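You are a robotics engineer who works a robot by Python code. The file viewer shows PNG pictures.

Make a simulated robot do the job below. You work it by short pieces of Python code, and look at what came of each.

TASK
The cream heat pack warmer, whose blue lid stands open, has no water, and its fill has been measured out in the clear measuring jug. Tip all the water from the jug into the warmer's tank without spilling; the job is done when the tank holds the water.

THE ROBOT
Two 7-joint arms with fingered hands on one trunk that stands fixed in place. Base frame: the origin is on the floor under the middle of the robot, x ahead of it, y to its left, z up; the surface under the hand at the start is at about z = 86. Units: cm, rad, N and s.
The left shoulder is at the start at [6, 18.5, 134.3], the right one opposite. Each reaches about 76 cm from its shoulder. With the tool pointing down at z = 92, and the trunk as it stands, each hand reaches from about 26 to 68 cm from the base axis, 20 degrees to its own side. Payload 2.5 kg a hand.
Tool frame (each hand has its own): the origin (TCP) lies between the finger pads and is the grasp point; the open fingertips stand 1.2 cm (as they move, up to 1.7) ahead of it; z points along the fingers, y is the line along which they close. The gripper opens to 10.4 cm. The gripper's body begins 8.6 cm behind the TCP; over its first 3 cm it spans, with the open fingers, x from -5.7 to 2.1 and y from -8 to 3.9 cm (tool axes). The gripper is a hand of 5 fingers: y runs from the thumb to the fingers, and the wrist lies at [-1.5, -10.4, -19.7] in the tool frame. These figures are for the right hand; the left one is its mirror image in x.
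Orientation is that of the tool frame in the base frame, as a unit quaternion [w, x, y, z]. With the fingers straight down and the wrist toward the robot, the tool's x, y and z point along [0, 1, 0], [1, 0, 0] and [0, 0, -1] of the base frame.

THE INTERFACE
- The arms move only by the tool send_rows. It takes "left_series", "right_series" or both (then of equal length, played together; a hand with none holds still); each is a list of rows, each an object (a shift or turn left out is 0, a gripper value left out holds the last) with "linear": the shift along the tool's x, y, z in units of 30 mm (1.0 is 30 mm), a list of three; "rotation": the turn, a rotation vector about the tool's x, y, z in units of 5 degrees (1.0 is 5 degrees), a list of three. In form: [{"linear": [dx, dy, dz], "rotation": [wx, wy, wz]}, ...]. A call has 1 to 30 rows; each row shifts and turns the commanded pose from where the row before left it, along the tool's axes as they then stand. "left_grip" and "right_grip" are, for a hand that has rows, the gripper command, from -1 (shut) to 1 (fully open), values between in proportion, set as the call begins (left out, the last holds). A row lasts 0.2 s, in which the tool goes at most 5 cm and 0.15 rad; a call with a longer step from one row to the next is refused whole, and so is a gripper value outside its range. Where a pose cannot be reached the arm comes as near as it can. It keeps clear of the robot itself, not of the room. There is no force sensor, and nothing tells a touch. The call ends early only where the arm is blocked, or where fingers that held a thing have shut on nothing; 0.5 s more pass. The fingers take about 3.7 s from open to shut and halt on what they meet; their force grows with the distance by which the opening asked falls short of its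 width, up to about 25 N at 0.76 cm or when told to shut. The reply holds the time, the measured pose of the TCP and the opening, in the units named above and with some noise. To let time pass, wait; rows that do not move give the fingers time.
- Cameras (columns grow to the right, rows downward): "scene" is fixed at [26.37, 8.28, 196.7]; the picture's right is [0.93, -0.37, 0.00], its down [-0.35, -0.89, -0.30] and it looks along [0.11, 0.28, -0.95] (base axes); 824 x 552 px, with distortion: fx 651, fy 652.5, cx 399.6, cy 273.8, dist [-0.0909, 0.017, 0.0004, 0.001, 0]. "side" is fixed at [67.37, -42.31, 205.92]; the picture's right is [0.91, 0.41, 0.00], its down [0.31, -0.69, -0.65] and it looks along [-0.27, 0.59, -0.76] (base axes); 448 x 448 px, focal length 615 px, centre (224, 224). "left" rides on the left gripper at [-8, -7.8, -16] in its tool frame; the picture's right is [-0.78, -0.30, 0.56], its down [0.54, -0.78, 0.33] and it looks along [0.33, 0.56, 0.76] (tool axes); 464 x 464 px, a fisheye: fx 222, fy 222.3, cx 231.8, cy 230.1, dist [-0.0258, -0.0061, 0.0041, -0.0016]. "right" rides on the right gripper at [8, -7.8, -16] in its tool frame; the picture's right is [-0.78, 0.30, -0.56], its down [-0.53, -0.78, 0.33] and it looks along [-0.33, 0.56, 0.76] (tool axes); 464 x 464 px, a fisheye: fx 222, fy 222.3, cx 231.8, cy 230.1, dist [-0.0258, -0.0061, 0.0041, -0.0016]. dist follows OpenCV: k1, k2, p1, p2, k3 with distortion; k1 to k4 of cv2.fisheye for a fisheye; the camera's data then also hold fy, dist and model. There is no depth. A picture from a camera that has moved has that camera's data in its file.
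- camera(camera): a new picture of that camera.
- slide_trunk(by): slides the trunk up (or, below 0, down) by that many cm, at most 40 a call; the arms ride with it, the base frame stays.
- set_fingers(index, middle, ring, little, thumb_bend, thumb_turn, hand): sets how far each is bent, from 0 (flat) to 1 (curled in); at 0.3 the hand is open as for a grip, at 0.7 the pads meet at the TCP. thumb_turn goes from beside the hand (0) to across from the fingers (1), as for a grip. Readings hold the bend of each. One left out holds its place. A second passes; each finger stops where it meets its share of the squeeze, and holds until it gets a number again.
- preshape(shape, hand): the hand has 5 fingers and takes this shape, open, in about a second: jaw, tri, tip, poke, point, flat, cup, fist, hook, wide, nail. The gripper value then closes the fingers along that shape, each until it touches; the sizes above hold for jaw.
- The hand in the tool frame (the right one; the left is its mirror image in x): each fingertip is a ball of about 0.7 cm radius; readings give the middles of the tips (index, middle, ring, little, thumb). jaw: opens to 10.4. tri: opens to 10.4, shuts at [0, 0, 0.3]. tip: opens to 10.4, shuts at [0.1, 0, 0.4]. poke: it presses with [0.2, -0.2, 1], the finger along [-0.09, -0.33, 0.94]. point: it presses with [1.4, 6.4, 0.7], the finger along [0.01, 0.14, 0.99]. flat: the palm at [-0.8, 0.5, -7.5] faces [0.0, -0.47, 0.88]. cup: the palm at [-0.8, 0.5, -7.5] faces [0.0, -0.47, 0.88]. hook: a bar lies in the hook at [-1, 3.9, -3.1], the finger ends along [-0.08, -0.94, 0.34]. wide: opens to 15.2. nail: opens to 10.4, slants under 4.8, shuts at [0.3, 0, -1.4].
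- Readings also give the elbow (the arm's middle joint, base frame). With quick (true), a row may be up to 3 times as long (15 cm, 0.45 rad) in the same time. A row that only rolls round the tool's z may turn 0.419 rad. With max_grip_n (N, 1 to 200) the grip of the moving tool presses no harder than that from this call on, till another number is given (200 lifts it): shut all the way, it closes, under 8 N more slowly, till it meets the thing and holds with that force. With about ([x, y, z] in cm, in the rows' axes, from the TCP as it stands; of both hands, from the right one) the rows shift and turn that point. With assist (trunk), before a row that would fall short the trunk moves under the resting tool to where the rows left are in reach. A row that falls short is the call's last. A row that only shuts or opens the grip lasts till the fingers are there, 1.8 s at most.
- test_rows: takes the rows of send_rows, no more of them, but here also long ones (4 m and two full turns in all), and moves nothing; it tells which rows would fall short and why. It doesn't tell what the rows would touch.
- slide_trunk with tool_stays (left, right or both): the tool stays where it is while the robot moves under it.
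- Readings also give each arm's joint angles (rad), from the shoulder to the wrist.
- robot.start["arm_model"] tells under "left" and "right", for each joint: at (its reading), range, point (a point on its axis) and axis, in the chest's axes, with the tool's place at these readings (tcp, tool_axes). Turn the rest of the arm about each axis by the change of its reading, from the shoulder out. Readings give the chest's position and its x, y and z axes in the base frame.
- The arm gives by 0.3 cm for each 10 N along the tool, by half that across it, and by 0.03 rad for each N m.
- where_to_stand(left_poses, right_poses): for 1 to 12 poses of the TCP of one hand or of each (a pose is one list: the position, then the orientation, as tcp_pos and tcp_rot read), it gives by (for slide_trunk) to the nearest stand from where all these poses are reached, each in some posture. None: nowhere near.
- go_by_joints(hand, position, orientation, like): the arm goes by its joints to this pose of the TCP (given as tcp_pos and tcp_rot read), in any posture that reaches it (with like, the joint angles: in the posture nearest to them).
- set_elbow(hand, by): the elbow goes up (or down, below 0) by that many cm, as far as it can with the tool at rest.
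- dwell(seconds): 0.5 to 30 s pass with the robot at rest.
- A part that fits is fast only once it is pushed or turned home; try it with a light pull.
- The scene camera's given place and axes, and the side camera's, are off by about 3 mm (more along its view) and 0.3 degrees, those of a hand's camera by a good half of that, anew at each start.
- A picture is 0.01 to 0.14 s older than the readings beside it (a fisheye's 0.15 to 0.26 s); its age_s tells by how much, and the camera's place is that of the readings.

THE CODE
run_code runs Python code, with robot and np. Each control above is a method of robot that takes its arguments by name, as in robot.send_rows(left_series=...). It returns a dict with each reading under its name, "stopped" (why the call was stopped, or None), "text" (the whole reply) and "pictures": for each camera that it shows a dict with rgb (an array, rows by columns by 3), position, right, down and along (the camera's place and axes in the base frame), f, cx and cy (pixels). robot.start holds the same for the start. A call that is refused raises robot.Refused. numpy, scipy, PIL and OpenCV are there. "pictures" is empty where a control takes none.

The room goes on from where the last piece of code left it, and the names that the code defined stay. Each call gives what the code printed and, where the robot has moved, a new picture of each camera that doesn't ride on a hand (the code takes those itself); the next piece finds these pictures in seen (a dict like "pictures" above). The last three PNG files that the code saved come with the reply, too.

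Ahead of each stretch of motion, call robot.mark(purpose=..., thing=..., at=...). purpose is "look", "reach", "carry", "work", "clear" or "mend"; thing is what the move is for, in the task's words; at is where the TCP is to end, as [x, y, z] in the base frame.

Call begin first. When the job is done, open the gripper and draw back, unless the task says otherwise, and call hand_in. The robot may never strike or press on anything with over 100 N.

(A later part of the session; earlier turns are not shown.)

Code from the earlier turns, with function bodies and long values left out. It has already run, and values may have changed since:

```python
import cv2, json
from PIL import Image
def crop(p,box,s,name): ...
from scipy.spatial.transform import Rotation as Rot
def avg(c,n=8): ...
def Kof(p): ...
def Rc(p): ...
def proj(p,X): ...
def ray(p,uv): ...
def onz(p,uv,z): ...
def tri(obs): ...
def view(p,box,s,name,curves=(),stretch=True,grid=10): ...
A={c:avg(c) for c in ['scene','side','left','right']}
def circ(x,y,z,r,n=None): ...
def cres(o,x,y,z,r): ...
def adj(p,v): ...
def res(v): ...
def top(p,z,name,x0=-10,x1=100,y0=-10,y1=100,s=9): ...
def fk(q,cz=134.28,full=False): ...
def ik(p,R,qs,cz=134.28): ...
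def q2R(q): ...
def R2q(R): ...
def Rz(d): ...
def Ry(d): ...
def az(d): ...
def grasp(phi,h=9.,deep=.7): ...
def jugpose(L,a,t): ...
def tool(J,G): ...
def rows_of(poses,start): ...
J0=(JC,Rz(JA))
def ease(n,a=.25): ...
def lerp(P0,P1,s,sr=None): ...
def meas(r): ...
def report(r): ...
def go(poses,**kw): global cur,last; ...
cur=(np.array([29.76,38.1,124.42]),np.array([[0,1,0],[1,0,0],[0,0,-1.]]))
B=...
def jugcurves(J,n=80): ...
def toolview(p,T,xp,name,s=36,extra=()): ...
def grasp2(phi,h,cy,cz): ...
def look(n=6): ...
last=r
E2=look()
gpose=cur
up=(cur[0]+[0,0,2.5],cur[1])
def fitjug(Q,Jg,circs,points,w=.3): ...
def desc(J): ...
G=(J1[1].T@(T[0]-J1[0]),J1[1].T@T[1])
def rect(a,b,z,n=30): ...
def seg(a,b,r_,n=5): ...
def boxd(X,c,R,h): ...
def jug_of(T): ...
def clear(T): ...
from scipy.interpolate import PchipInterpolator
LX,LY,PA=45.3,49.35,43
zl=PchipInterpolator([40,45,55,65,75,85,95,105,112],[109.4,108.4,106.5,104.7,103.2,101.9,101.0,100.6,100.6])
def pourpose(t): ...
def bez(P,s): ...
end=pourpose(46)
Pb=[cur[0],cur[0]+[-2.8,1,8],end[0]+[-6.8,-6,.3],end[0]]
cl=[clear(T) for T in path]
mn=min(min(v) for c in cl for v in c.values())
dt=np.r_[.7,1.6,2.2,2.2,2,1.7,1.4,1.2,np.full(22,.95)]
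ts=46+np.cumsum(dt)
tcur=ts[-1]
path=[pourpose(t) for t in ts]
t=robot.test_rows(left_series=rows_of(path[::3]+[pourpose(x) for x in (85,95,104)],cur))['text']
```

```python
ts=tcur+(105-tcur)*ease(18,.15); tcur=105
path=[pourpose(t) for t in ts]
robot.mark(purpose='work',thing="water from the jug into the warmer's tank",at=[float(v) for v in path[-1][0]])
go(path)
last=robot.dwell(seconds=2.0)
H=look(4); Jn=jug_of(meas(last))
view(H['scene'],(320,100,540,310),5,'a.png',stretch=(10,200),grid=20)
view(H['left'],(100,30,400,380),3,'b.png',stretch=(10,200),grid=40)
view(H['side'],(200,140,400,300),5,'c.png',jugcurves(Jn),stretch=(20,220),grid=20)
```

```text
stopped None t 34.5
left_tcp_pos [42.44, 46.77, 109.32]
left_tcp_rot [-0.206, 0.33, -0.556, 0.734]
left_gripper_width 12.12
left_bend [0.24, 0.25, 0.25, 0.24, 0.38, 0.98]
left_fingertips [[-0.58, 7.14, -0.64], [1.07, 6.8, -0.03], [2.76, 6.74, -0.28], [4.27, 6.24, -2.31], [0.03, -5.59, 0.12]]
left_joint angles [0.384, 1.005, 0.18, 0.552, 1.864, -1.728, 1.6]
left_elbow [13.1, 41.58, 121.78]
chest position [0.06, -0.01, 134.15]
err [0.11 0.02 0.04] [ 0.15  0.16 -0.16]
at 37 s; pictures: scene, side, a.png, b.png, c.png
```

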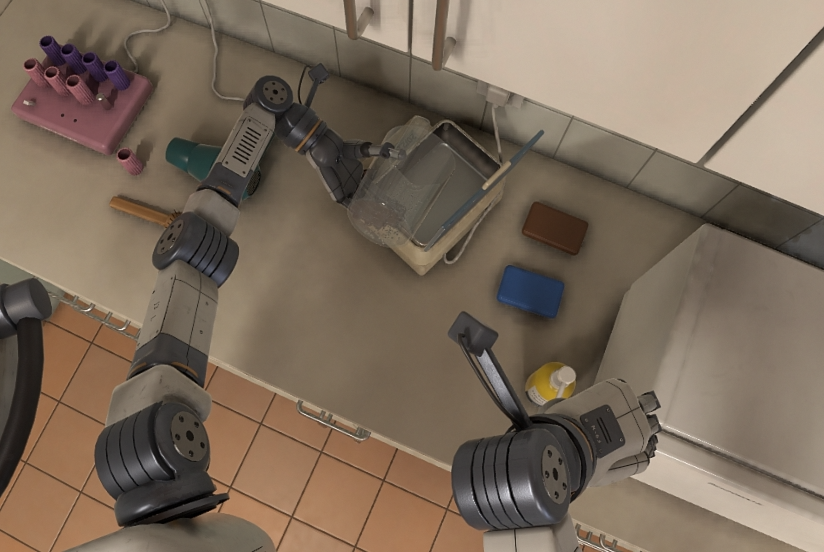

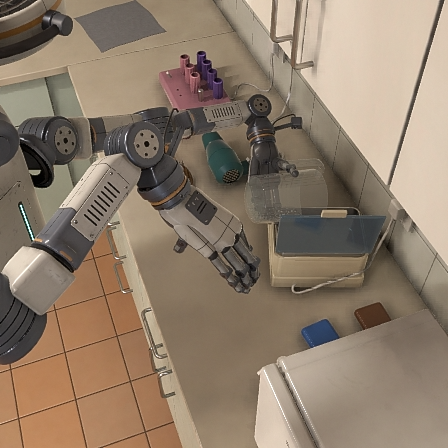

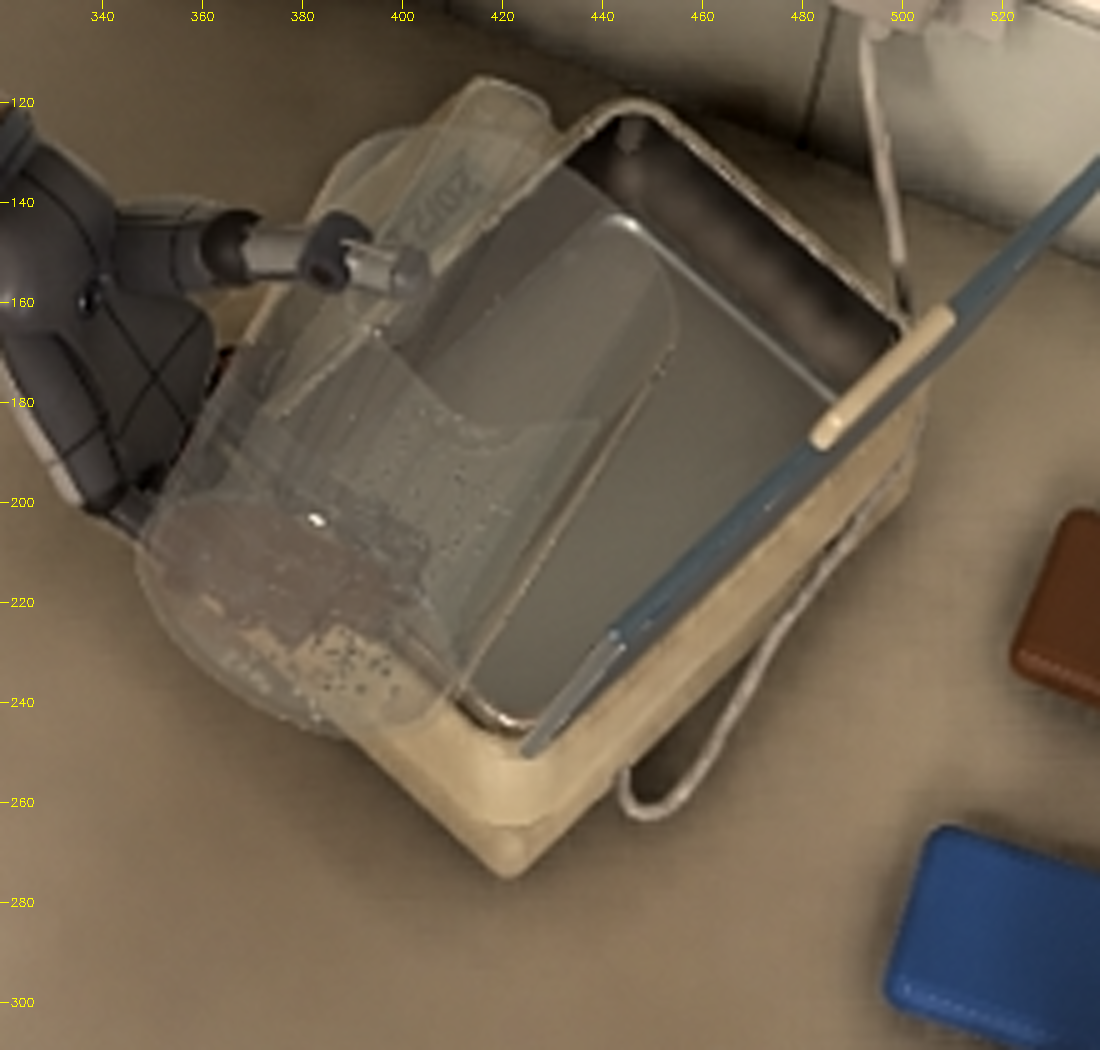

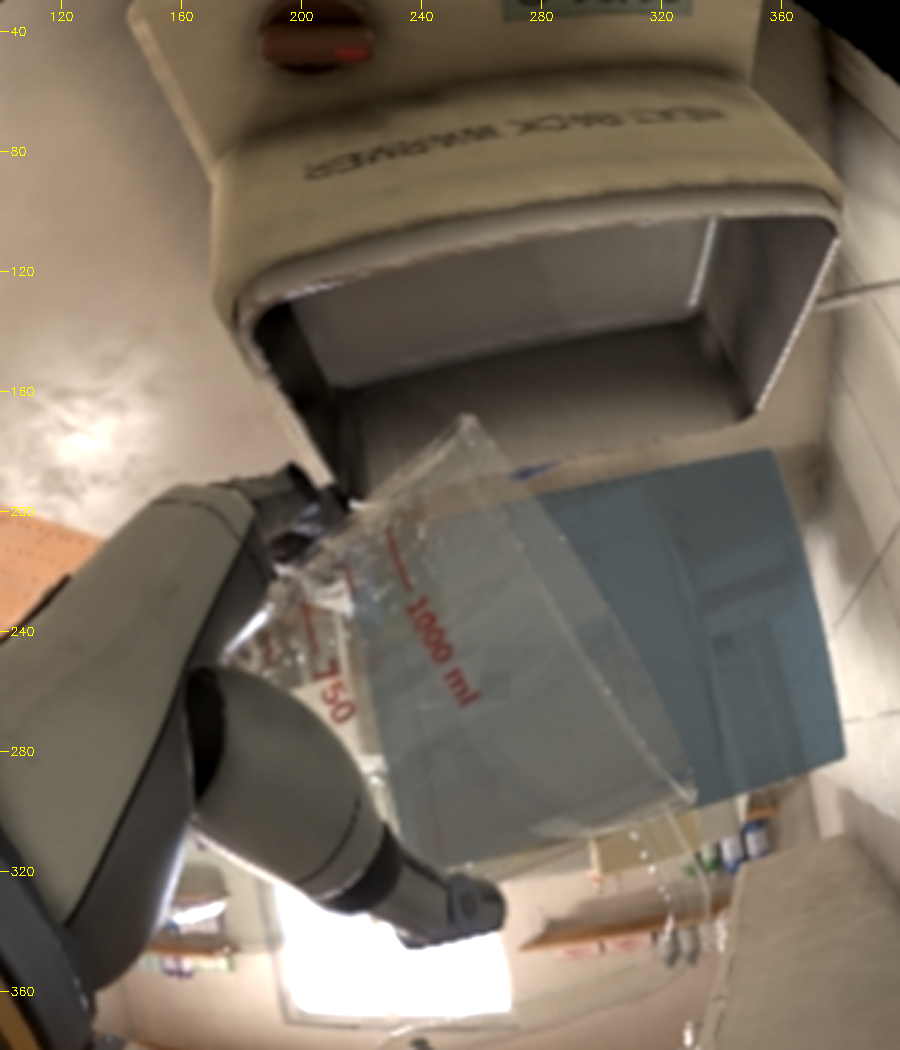

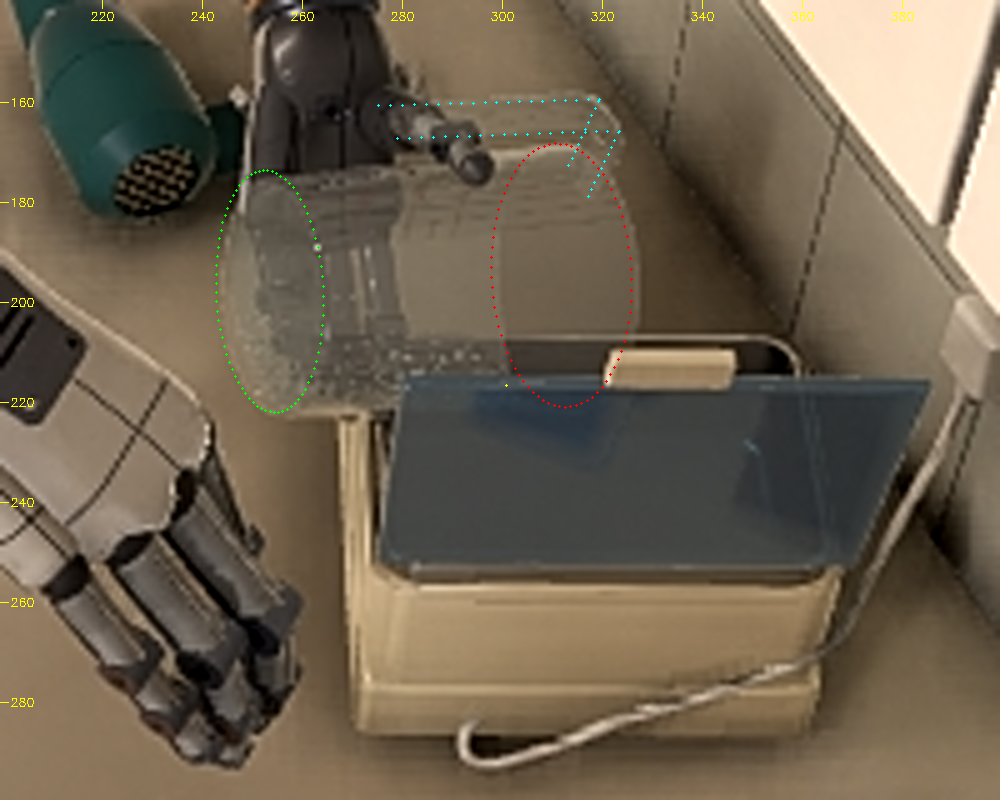

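```python
above=(gpose[0]+[0,0,1.0],gpose[1])
Pr=[above[0],up[0]+[-2.0,.5,8],end[0]+[-7.4,-6,.6],end[0]]
dense=[pourpose(t) for t in np.linspace(105,46,60)]+[(bez(Pr,s),lerp(above,end,s,s**2)[1]) for s in np.linspace(1,0,100)[1:]]
d=[0]+[np.hypot(np.linalg.norm(b[0]-a[0]),14*Rot.from_matrix(a[1].T@b[1]).magnitude()) for a,b in zip(dense,dense[1:])]
d=np.cumsum(d);d/=d[-1]
def at(s):
    x=np.interp(s,d,np.arange(len(d))); i=min(int(x),len(d)-2); return lerp(dense[i],dense[i+1],x-i)
path=[at(s) for s in ease(30,.2)]
cl=[clear(T) for T in path]
mn=min(min(v) for c in cl for v in c.values()); print(mn,[min(c['lid']) for c in cl])
t=robot.test_rows(left_series=rows_of(path,cur))['text']; print(t)
if mn>1.5 and t.startswith('every row'):
    robot.mark(purpose='carry',thing='clear measuring jug',at=[float(v) for v in gpose[0]])
    go(path)
    K=look(); Jn=jug_of(meas(last)); desc(Jn)
    view(K['scene'],(335,260,465,400),8,'a.png',jugcurves(Jn),stretch=(20,170))
    Image.fromarray(np.hstack([view(Q['left'],(140,140,350,400),4,None,stretch=(20,180),grid=20) for Q in (E2,K)])).save('b.png')
    view(K['side'],(178,235,278,335),10,'c.png',jugcurves(Jn),stretch=(30,190))
```

```text
1.8 [2.6, 2.5, 2.4, 2.3, 2.2, 2.1, 2.0, 2.1, 2.0, 2.0, 2.1, 2.2, 2.3, 2.4, 2.4, 2.3, 2.4, 2.7, 3.1, 3.3, 3.2, 3.4, 3.5, 3.4, 3.5, 3.5, 3.7, 3.9, 4.0, 4.1]
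every row is in reach
left fingertips at the last pose, as now bent (base frame): [[41.8, 33.2, 96.0], [41.9, 32.6, 94.3], [41.6, 32.8, 92.6], [40.1, 34.1, 91.1], [32.0, 25.1, 95.4]]
stopped None t 42.9
left_tcp_pos [36.37, 28.53, 95.53]
left_tcp_rot [0.63, 0.319, 0.632, -0.319]
left_gripper_width 12.03
left_bend [0.24, 0.25, 0.25, 0.24, 0.38, 0.98]
left_fingertips [[-0.5, 7.09, -0.61], [1.07, 6.8, -0.03], [2.87, 6.67, -0.34], [4.27, 6.24, -2.31], [-0.1, -5.61, 0.13]]
left_joint angles [-0.173, 0.024, 0.834, 1.196, 1.909, -1.232, -0.499]
left_elbow [2.82, 20.81, 107.6]
chest position [-0.03, -0.08, 134.3]
err [-0.05  0.05  0.13] [0.07 0.14 0.16]
jug base [36.64 28.87 87.29] yaw,tilt,roll [46.6  0.2  1.1] lip [ 41.63  33.74 101.55]
at 43 s; pictures: scene, side, a.png, b.png, c.png
```

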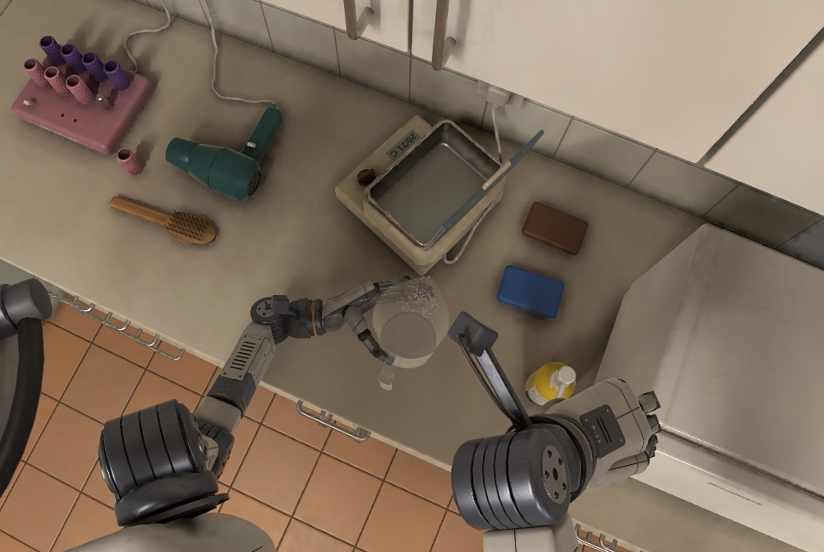

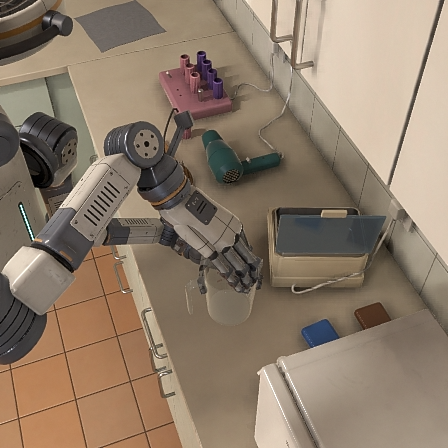

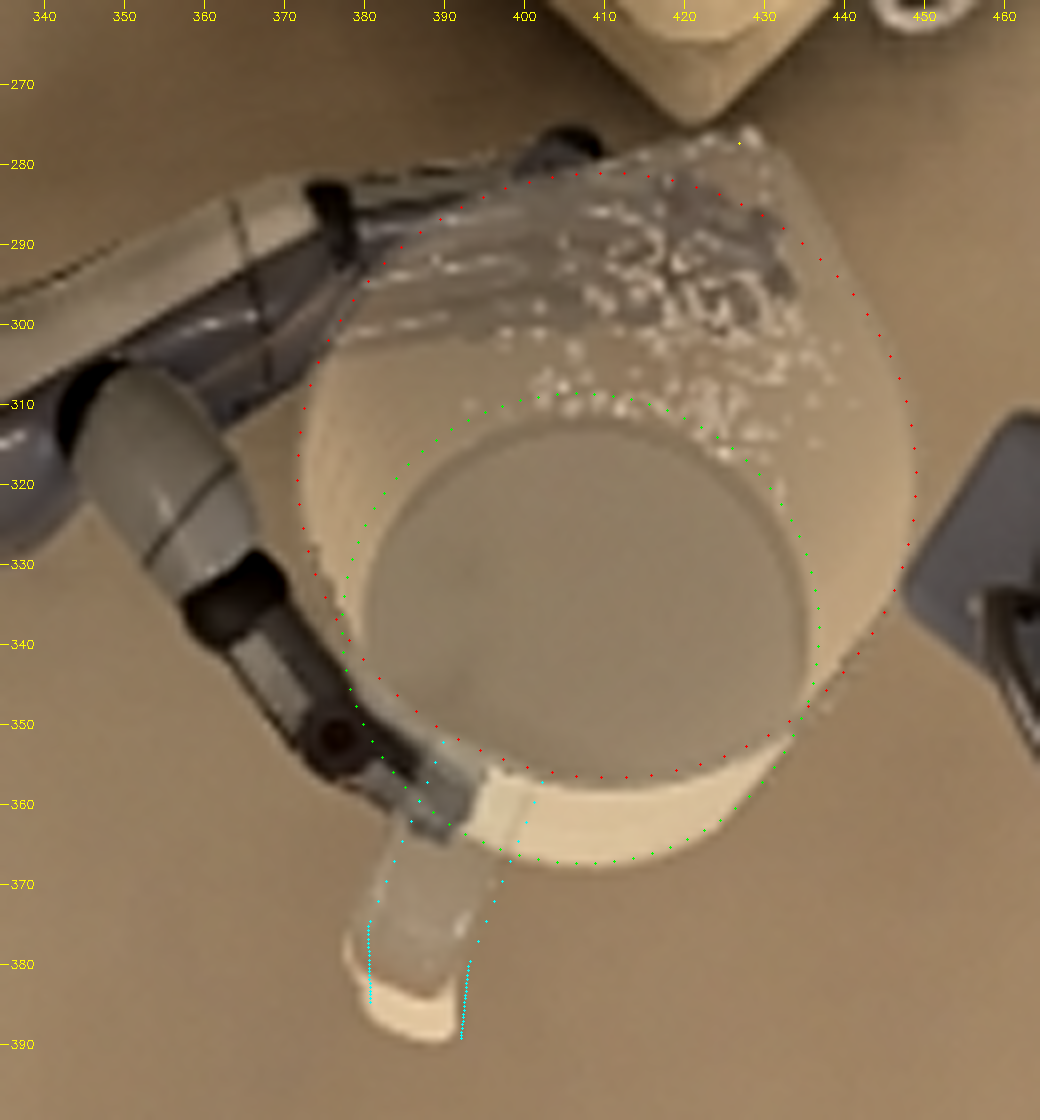

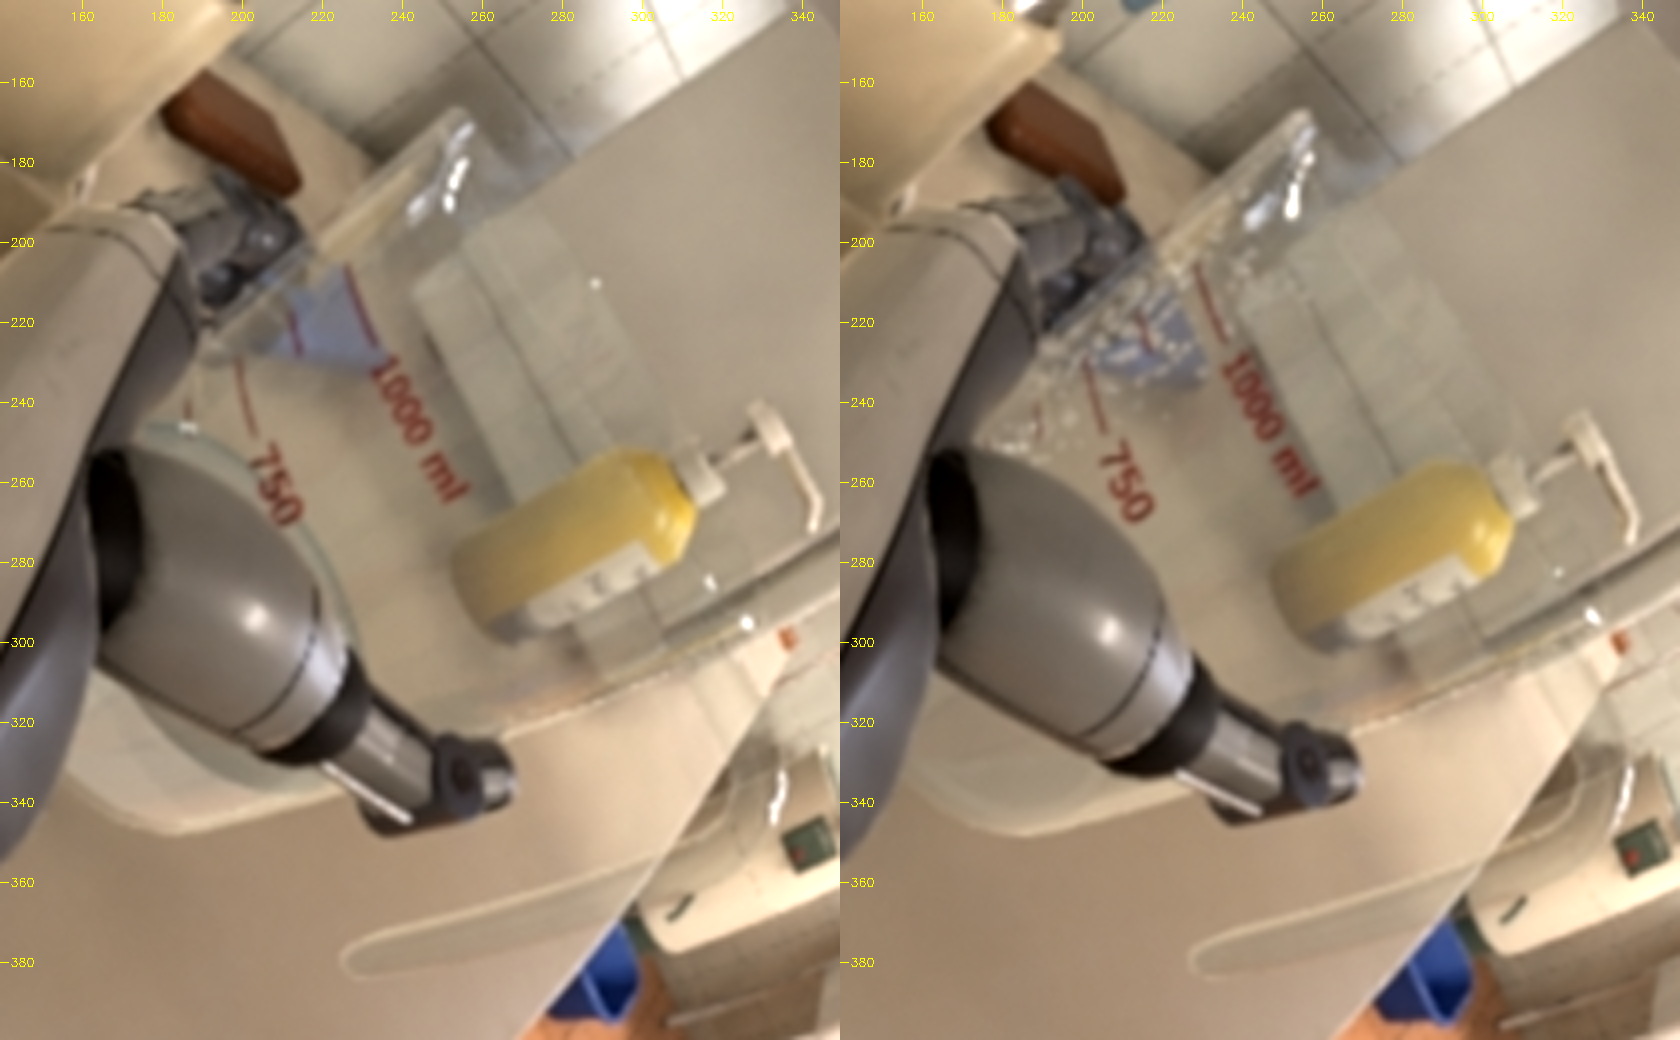

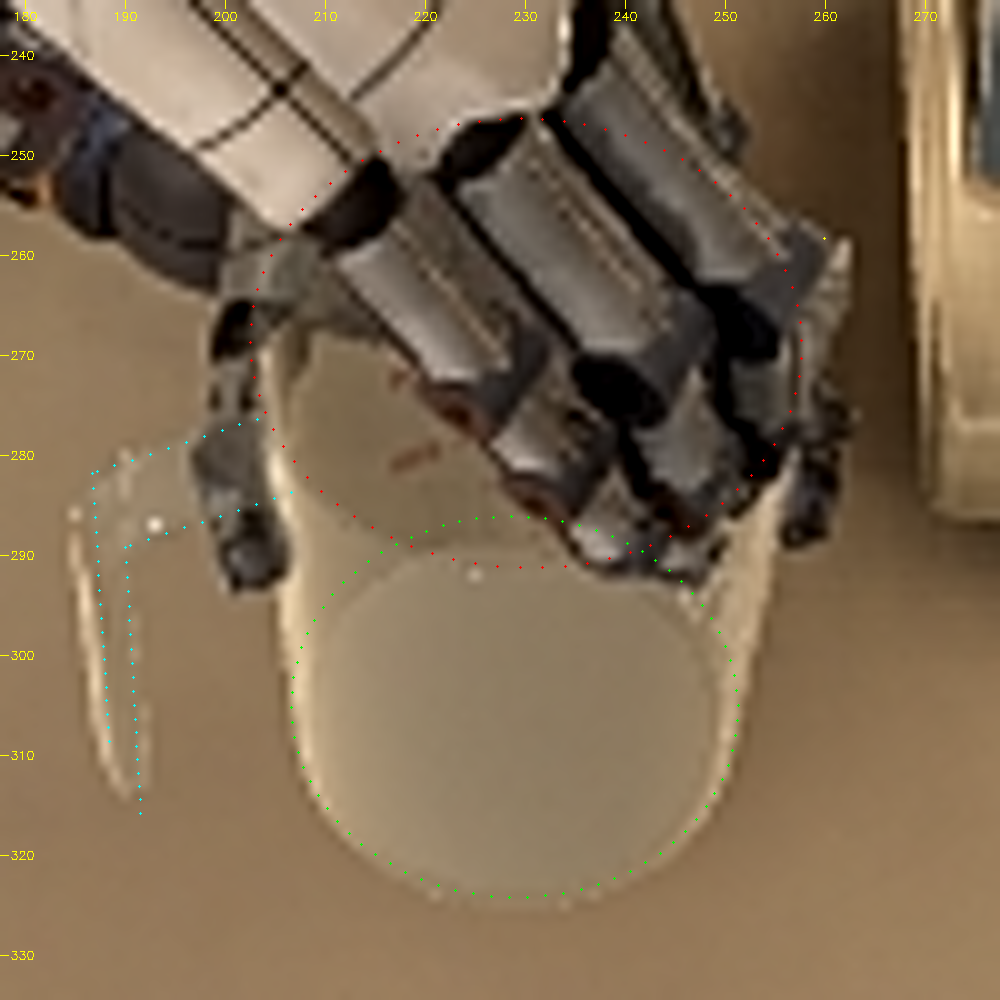

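```python
down=(gpose[0]+[0,0,-.1],gpose[1])
robot.mark(purpose='carry',thing='clear measuring jug',at=[float(v) for v in down[0]])
go([lerp(cur,down,s) for s in [.25,.6,.87,1]])
back=(down[0]+down[1]@[-3,-2.2,-11],down[1])
robot.mark(purpose='clear',thing='clear measuring jug',at=[float(v) for v in down[0]])
go([cur],left_grip=1)
K=look(3)
view(K['scene'],(300,240,480,400),6,'a.png',jugcurves(J0),stretch=(10,200),grid=20)
print(robot.test_rows(left_series=rows_of([back],cur))['text'])
```

```text
stopped None t 44.0
left_tcp_pos [36.5, 28.57, 94.41]
left_tcp_rot [0.631, 0.32, 0.631, -0.319]
left_gripper_width 12.08
left_bend [0.24, 0.25, 0.25, 0.24, 0.38, 0.98]
left_fingertips [[-0.57, 7.1, -0.58], [1.07, 6.8, -0.03], [2.87, 6.67, -0.34], [4.27, 6.24, -2.31], [0.04, -5.54, 0.09]]
left_joint angles [-0.147, 0.04, 0.84, 1.115, 1.916, -1.253, -0.55]
left_elbow [3.54, 21.06, 107.22]
chest position [-0.05, -0.1, 134.3]
err [0.08 0.09 0.11] [ 0.07 -0.04  0.09]
stopped None t 45.3
left_tcp_pos [36.36, 28.57, 94.31]
left_tcp_rot [0.63, 0.319, 0.632, -0.319]
left_gripper_width 15.2
left_bend [0.14, 0.16, 0.13, 0.0, 0.0, 1.0]
left_fingertips [[-0.54, 8.16, -1.37], [1.07, 8.26, -1.4], [2.8, 8.31, -1.71], [4.46, 7.76, -3.66], [-0.05, -8.26, -1.52]]
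left_joint angles [-0.148, 0.04, 0.84, 1.117, 1.915, -1.251, -0.548]
left_elbow [3.22, 21.07, 107.52]
chest position [-0.04, -0.09, 134.3]
err [-0.06  0.09  0.01] [0.07 0.14 0.16]
every row is in reach
left fingertips at the last pose, as now bent (base frame): [[34.0, 42.1, 97.9], [34.1, 42.1, 96.2], [34.0, 42.5, 94.5], [32.2, 43.7, 92.8], [20.6, 32.4, 97.3]]
at 45 s; pictures: scene, side, a.png
```

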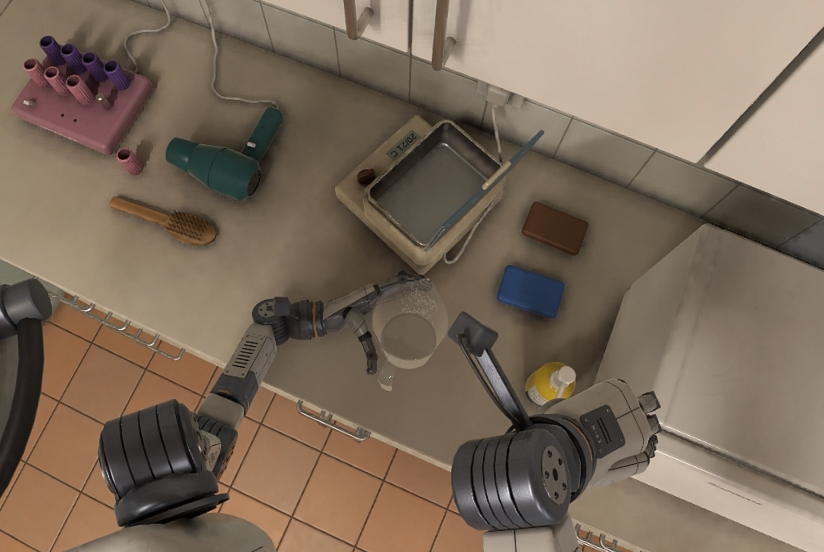

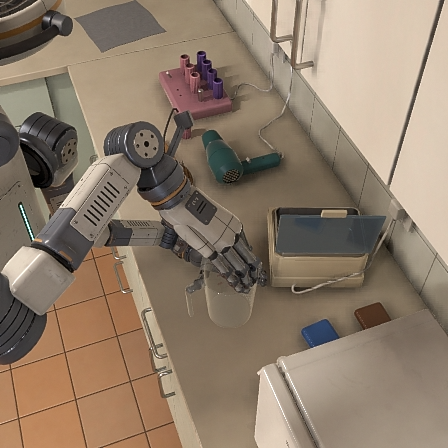

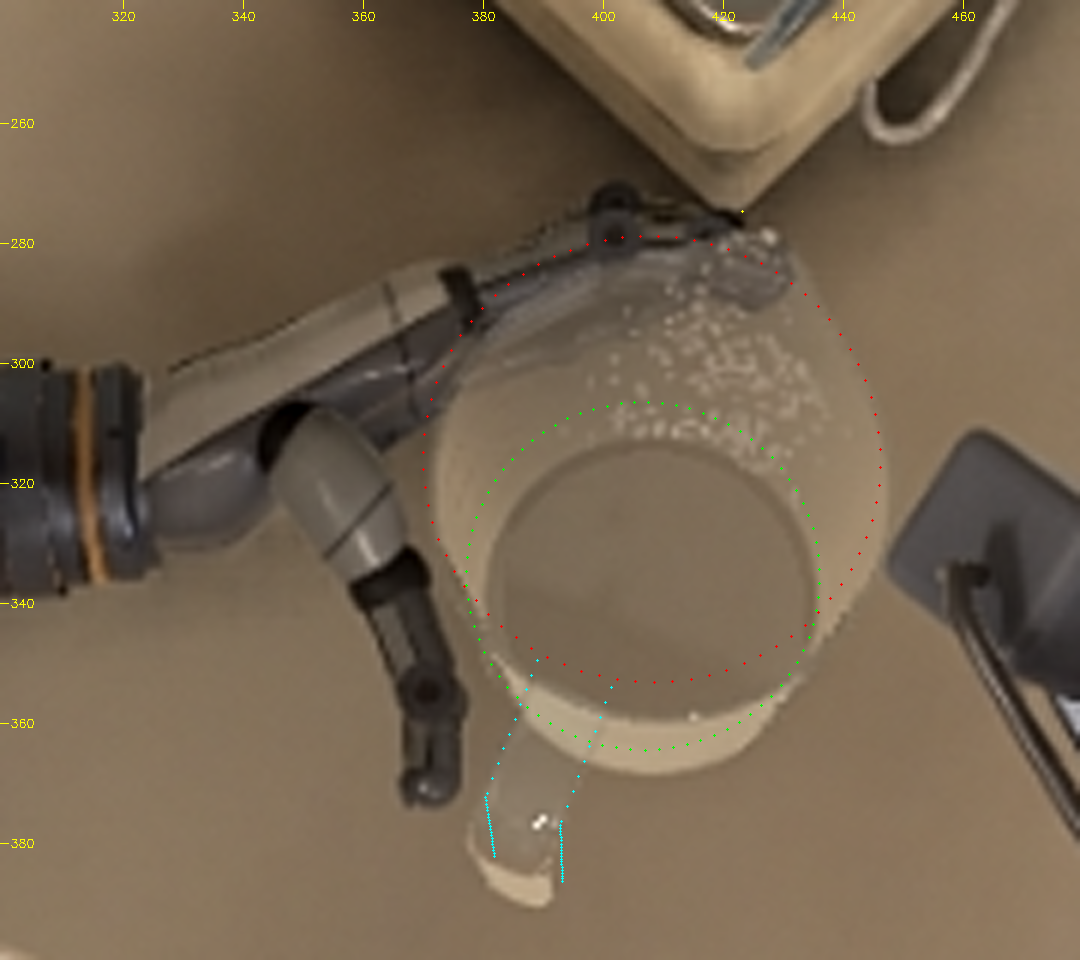

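```python
Pc=[cur[0]+cur[1]@np.array(v) for v in ([0,0,0],[0,-.9,-7],[-2,-3,-12],[-11,-5,-13.5])]
path=[(bez(Pc,s),cur[1]) for s in ease(13,.3)]
t=robot.test_rows(left_series=rows_of(path,cur))['text']; print(t)
if t.startswith('every row'):
    robot.mark(purpose='clear',thing='clear measuring jug',at=[float(v) for v in Pc[-1]])
    go(path)
    K=look()
    Image.fromarray(np.hstack([view(Q['scene'],(320,100,560,400),3,None,stretch=(10,200),grid=0) for Q in (B,K)])).save('a.png')
    view(K['left'],(0,0,464,464),2,'b.png',stretch=False,grid=0)
    Image.fromarray(np.hstack([view(Q['side'],(170,170,410,340),3,None,stretch=(10,220),grid=0) for Q in (A,K)])).save('c.png')
```

```text
every row is in reach
left fingertips at the last pose, as now bent (base frame): [[30.3, 42.4, 105.9], [30.3, 42.5, 104.2], [30.2, 42.8, 102.5], [28.5, 44.0, 100.8], [16.9, 32.8, 105.3]]
stopped None t 48.2
left_tcp_pos [24.4, 36.54, 105.44]
left_tcp_rot [0.629, 0.32, 0.632, -0.319]
left_gripper_width 15.21
left_bend [0.14, 0.16, 0.13, 0.0, 0.0, 1.0]
left_fingertips [[-0.54, 8.16, -1.37], [1.07, 8.26, -1.4], [2.8, 8.31, -1.71], [4.46, 7.76, -3.66], [-0.05, -8.26, -1.52]]
left_joint angles [-0.517, 0.113, 1.065, 1.525, 2.114, -1.391, -0.197]
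left_elbow [-6.26, 23.24, 110.63]
chest position [-0.04, -0.1, 134.3]
err [-0.01  0.12  0.14] [0.18 0.18 0.05]
at 48 s; pictures: scene, side, a.png, b.png, c.png
```

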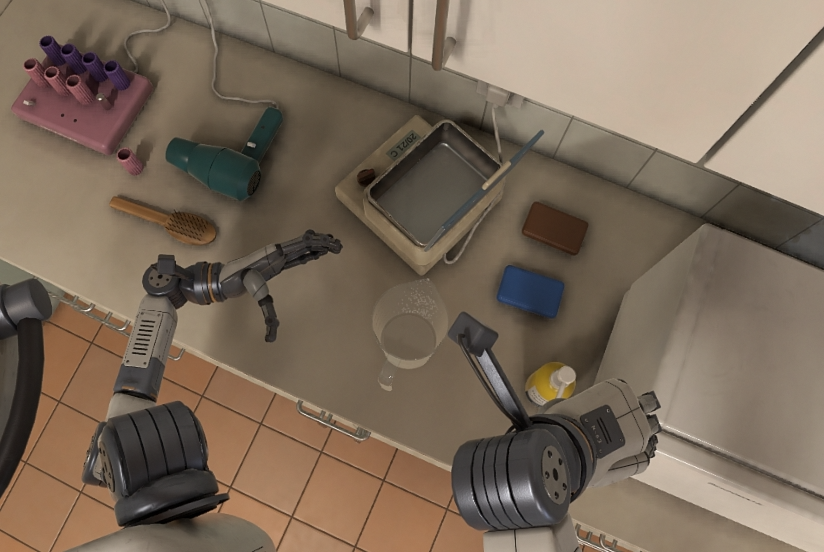

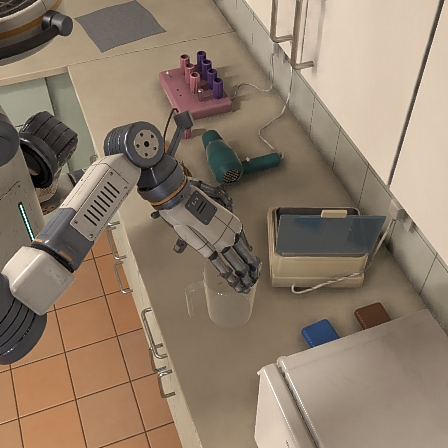

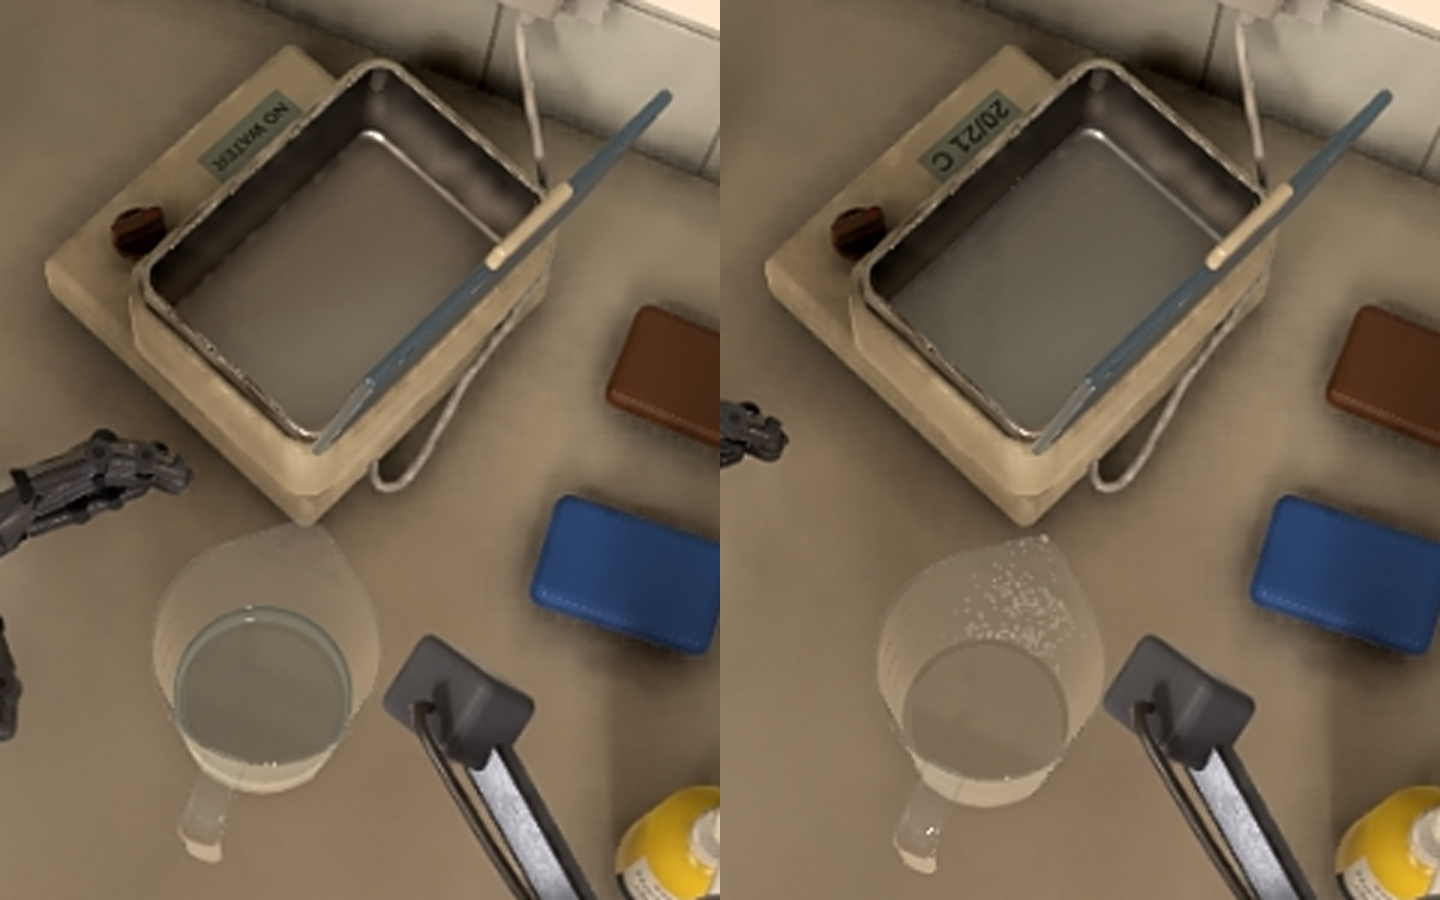

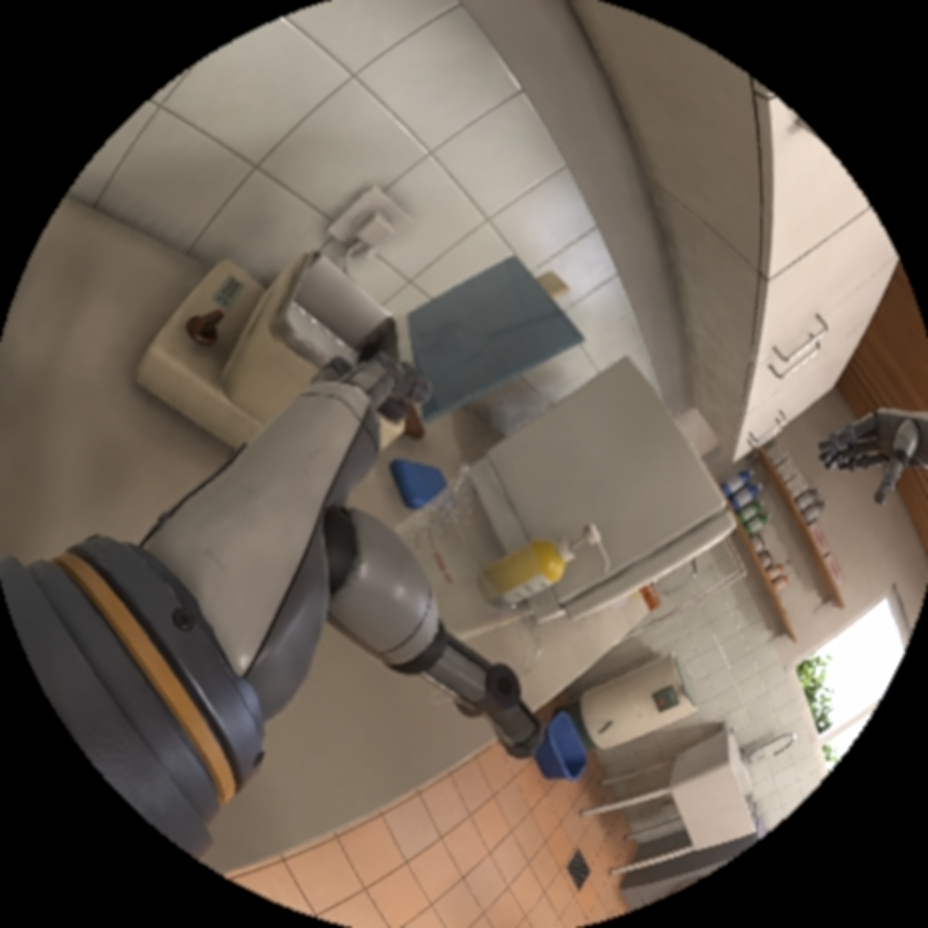

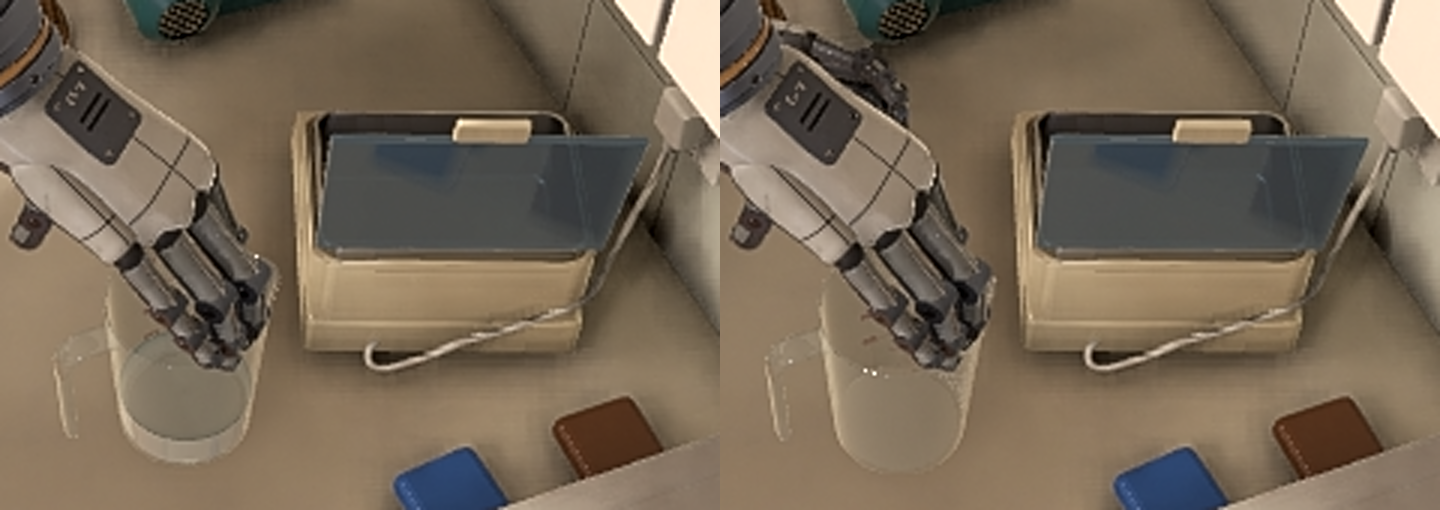

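```python
a,b=B['scene']['rgb'],K['scene']['rgb']
b=b*np.median(a/(b+1e-3),axis=(0,1))
Image.fromarray((128+4*(b-a)).clip(0,255).astype(np.uint8)).resize((1648,1104),Image.BICUBIC).save('a.png')
for nm,(x0,y0,x1,y1) in {'dryer':(160,105,290,205),'brush':(105,190,220,248),'warmer':(330,110,550,270),'rollers':(10,30,155,180),'packs':(495,195,595,325),'soap':(525,358,580,395)}.items():
    print(nm,np.round(cv2.phaseCorrelate(a[y0:y1,x0:x1].mean(2),b[y0:y1,x0:x1].mean(2))[0],1))
```

```text
dryer [0.7 0. ]
brush [-0.  0.]
warmer [ 0.5 -0.1]
rollers [-0. -0.]
packs [-0.   0.5]
soap [-0.  0.]
at 48 s; pictures: a.png
```

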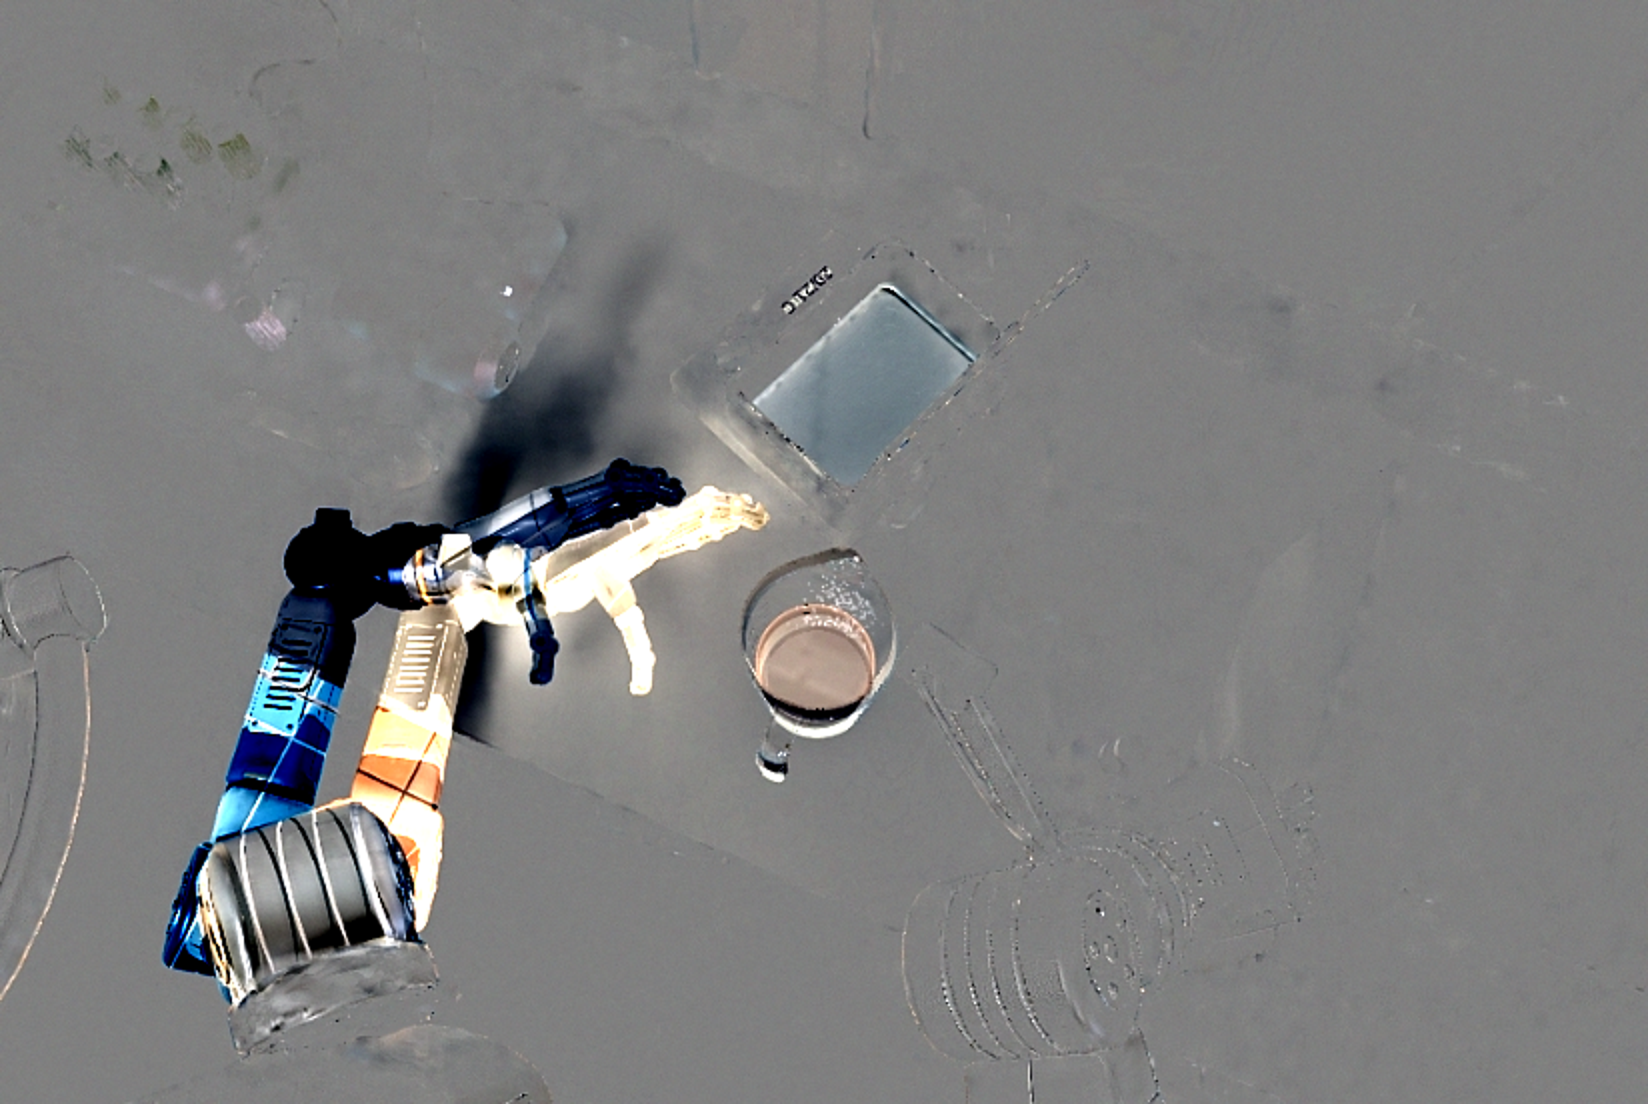

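Request:
hand_in()

```text
Handed in.
```

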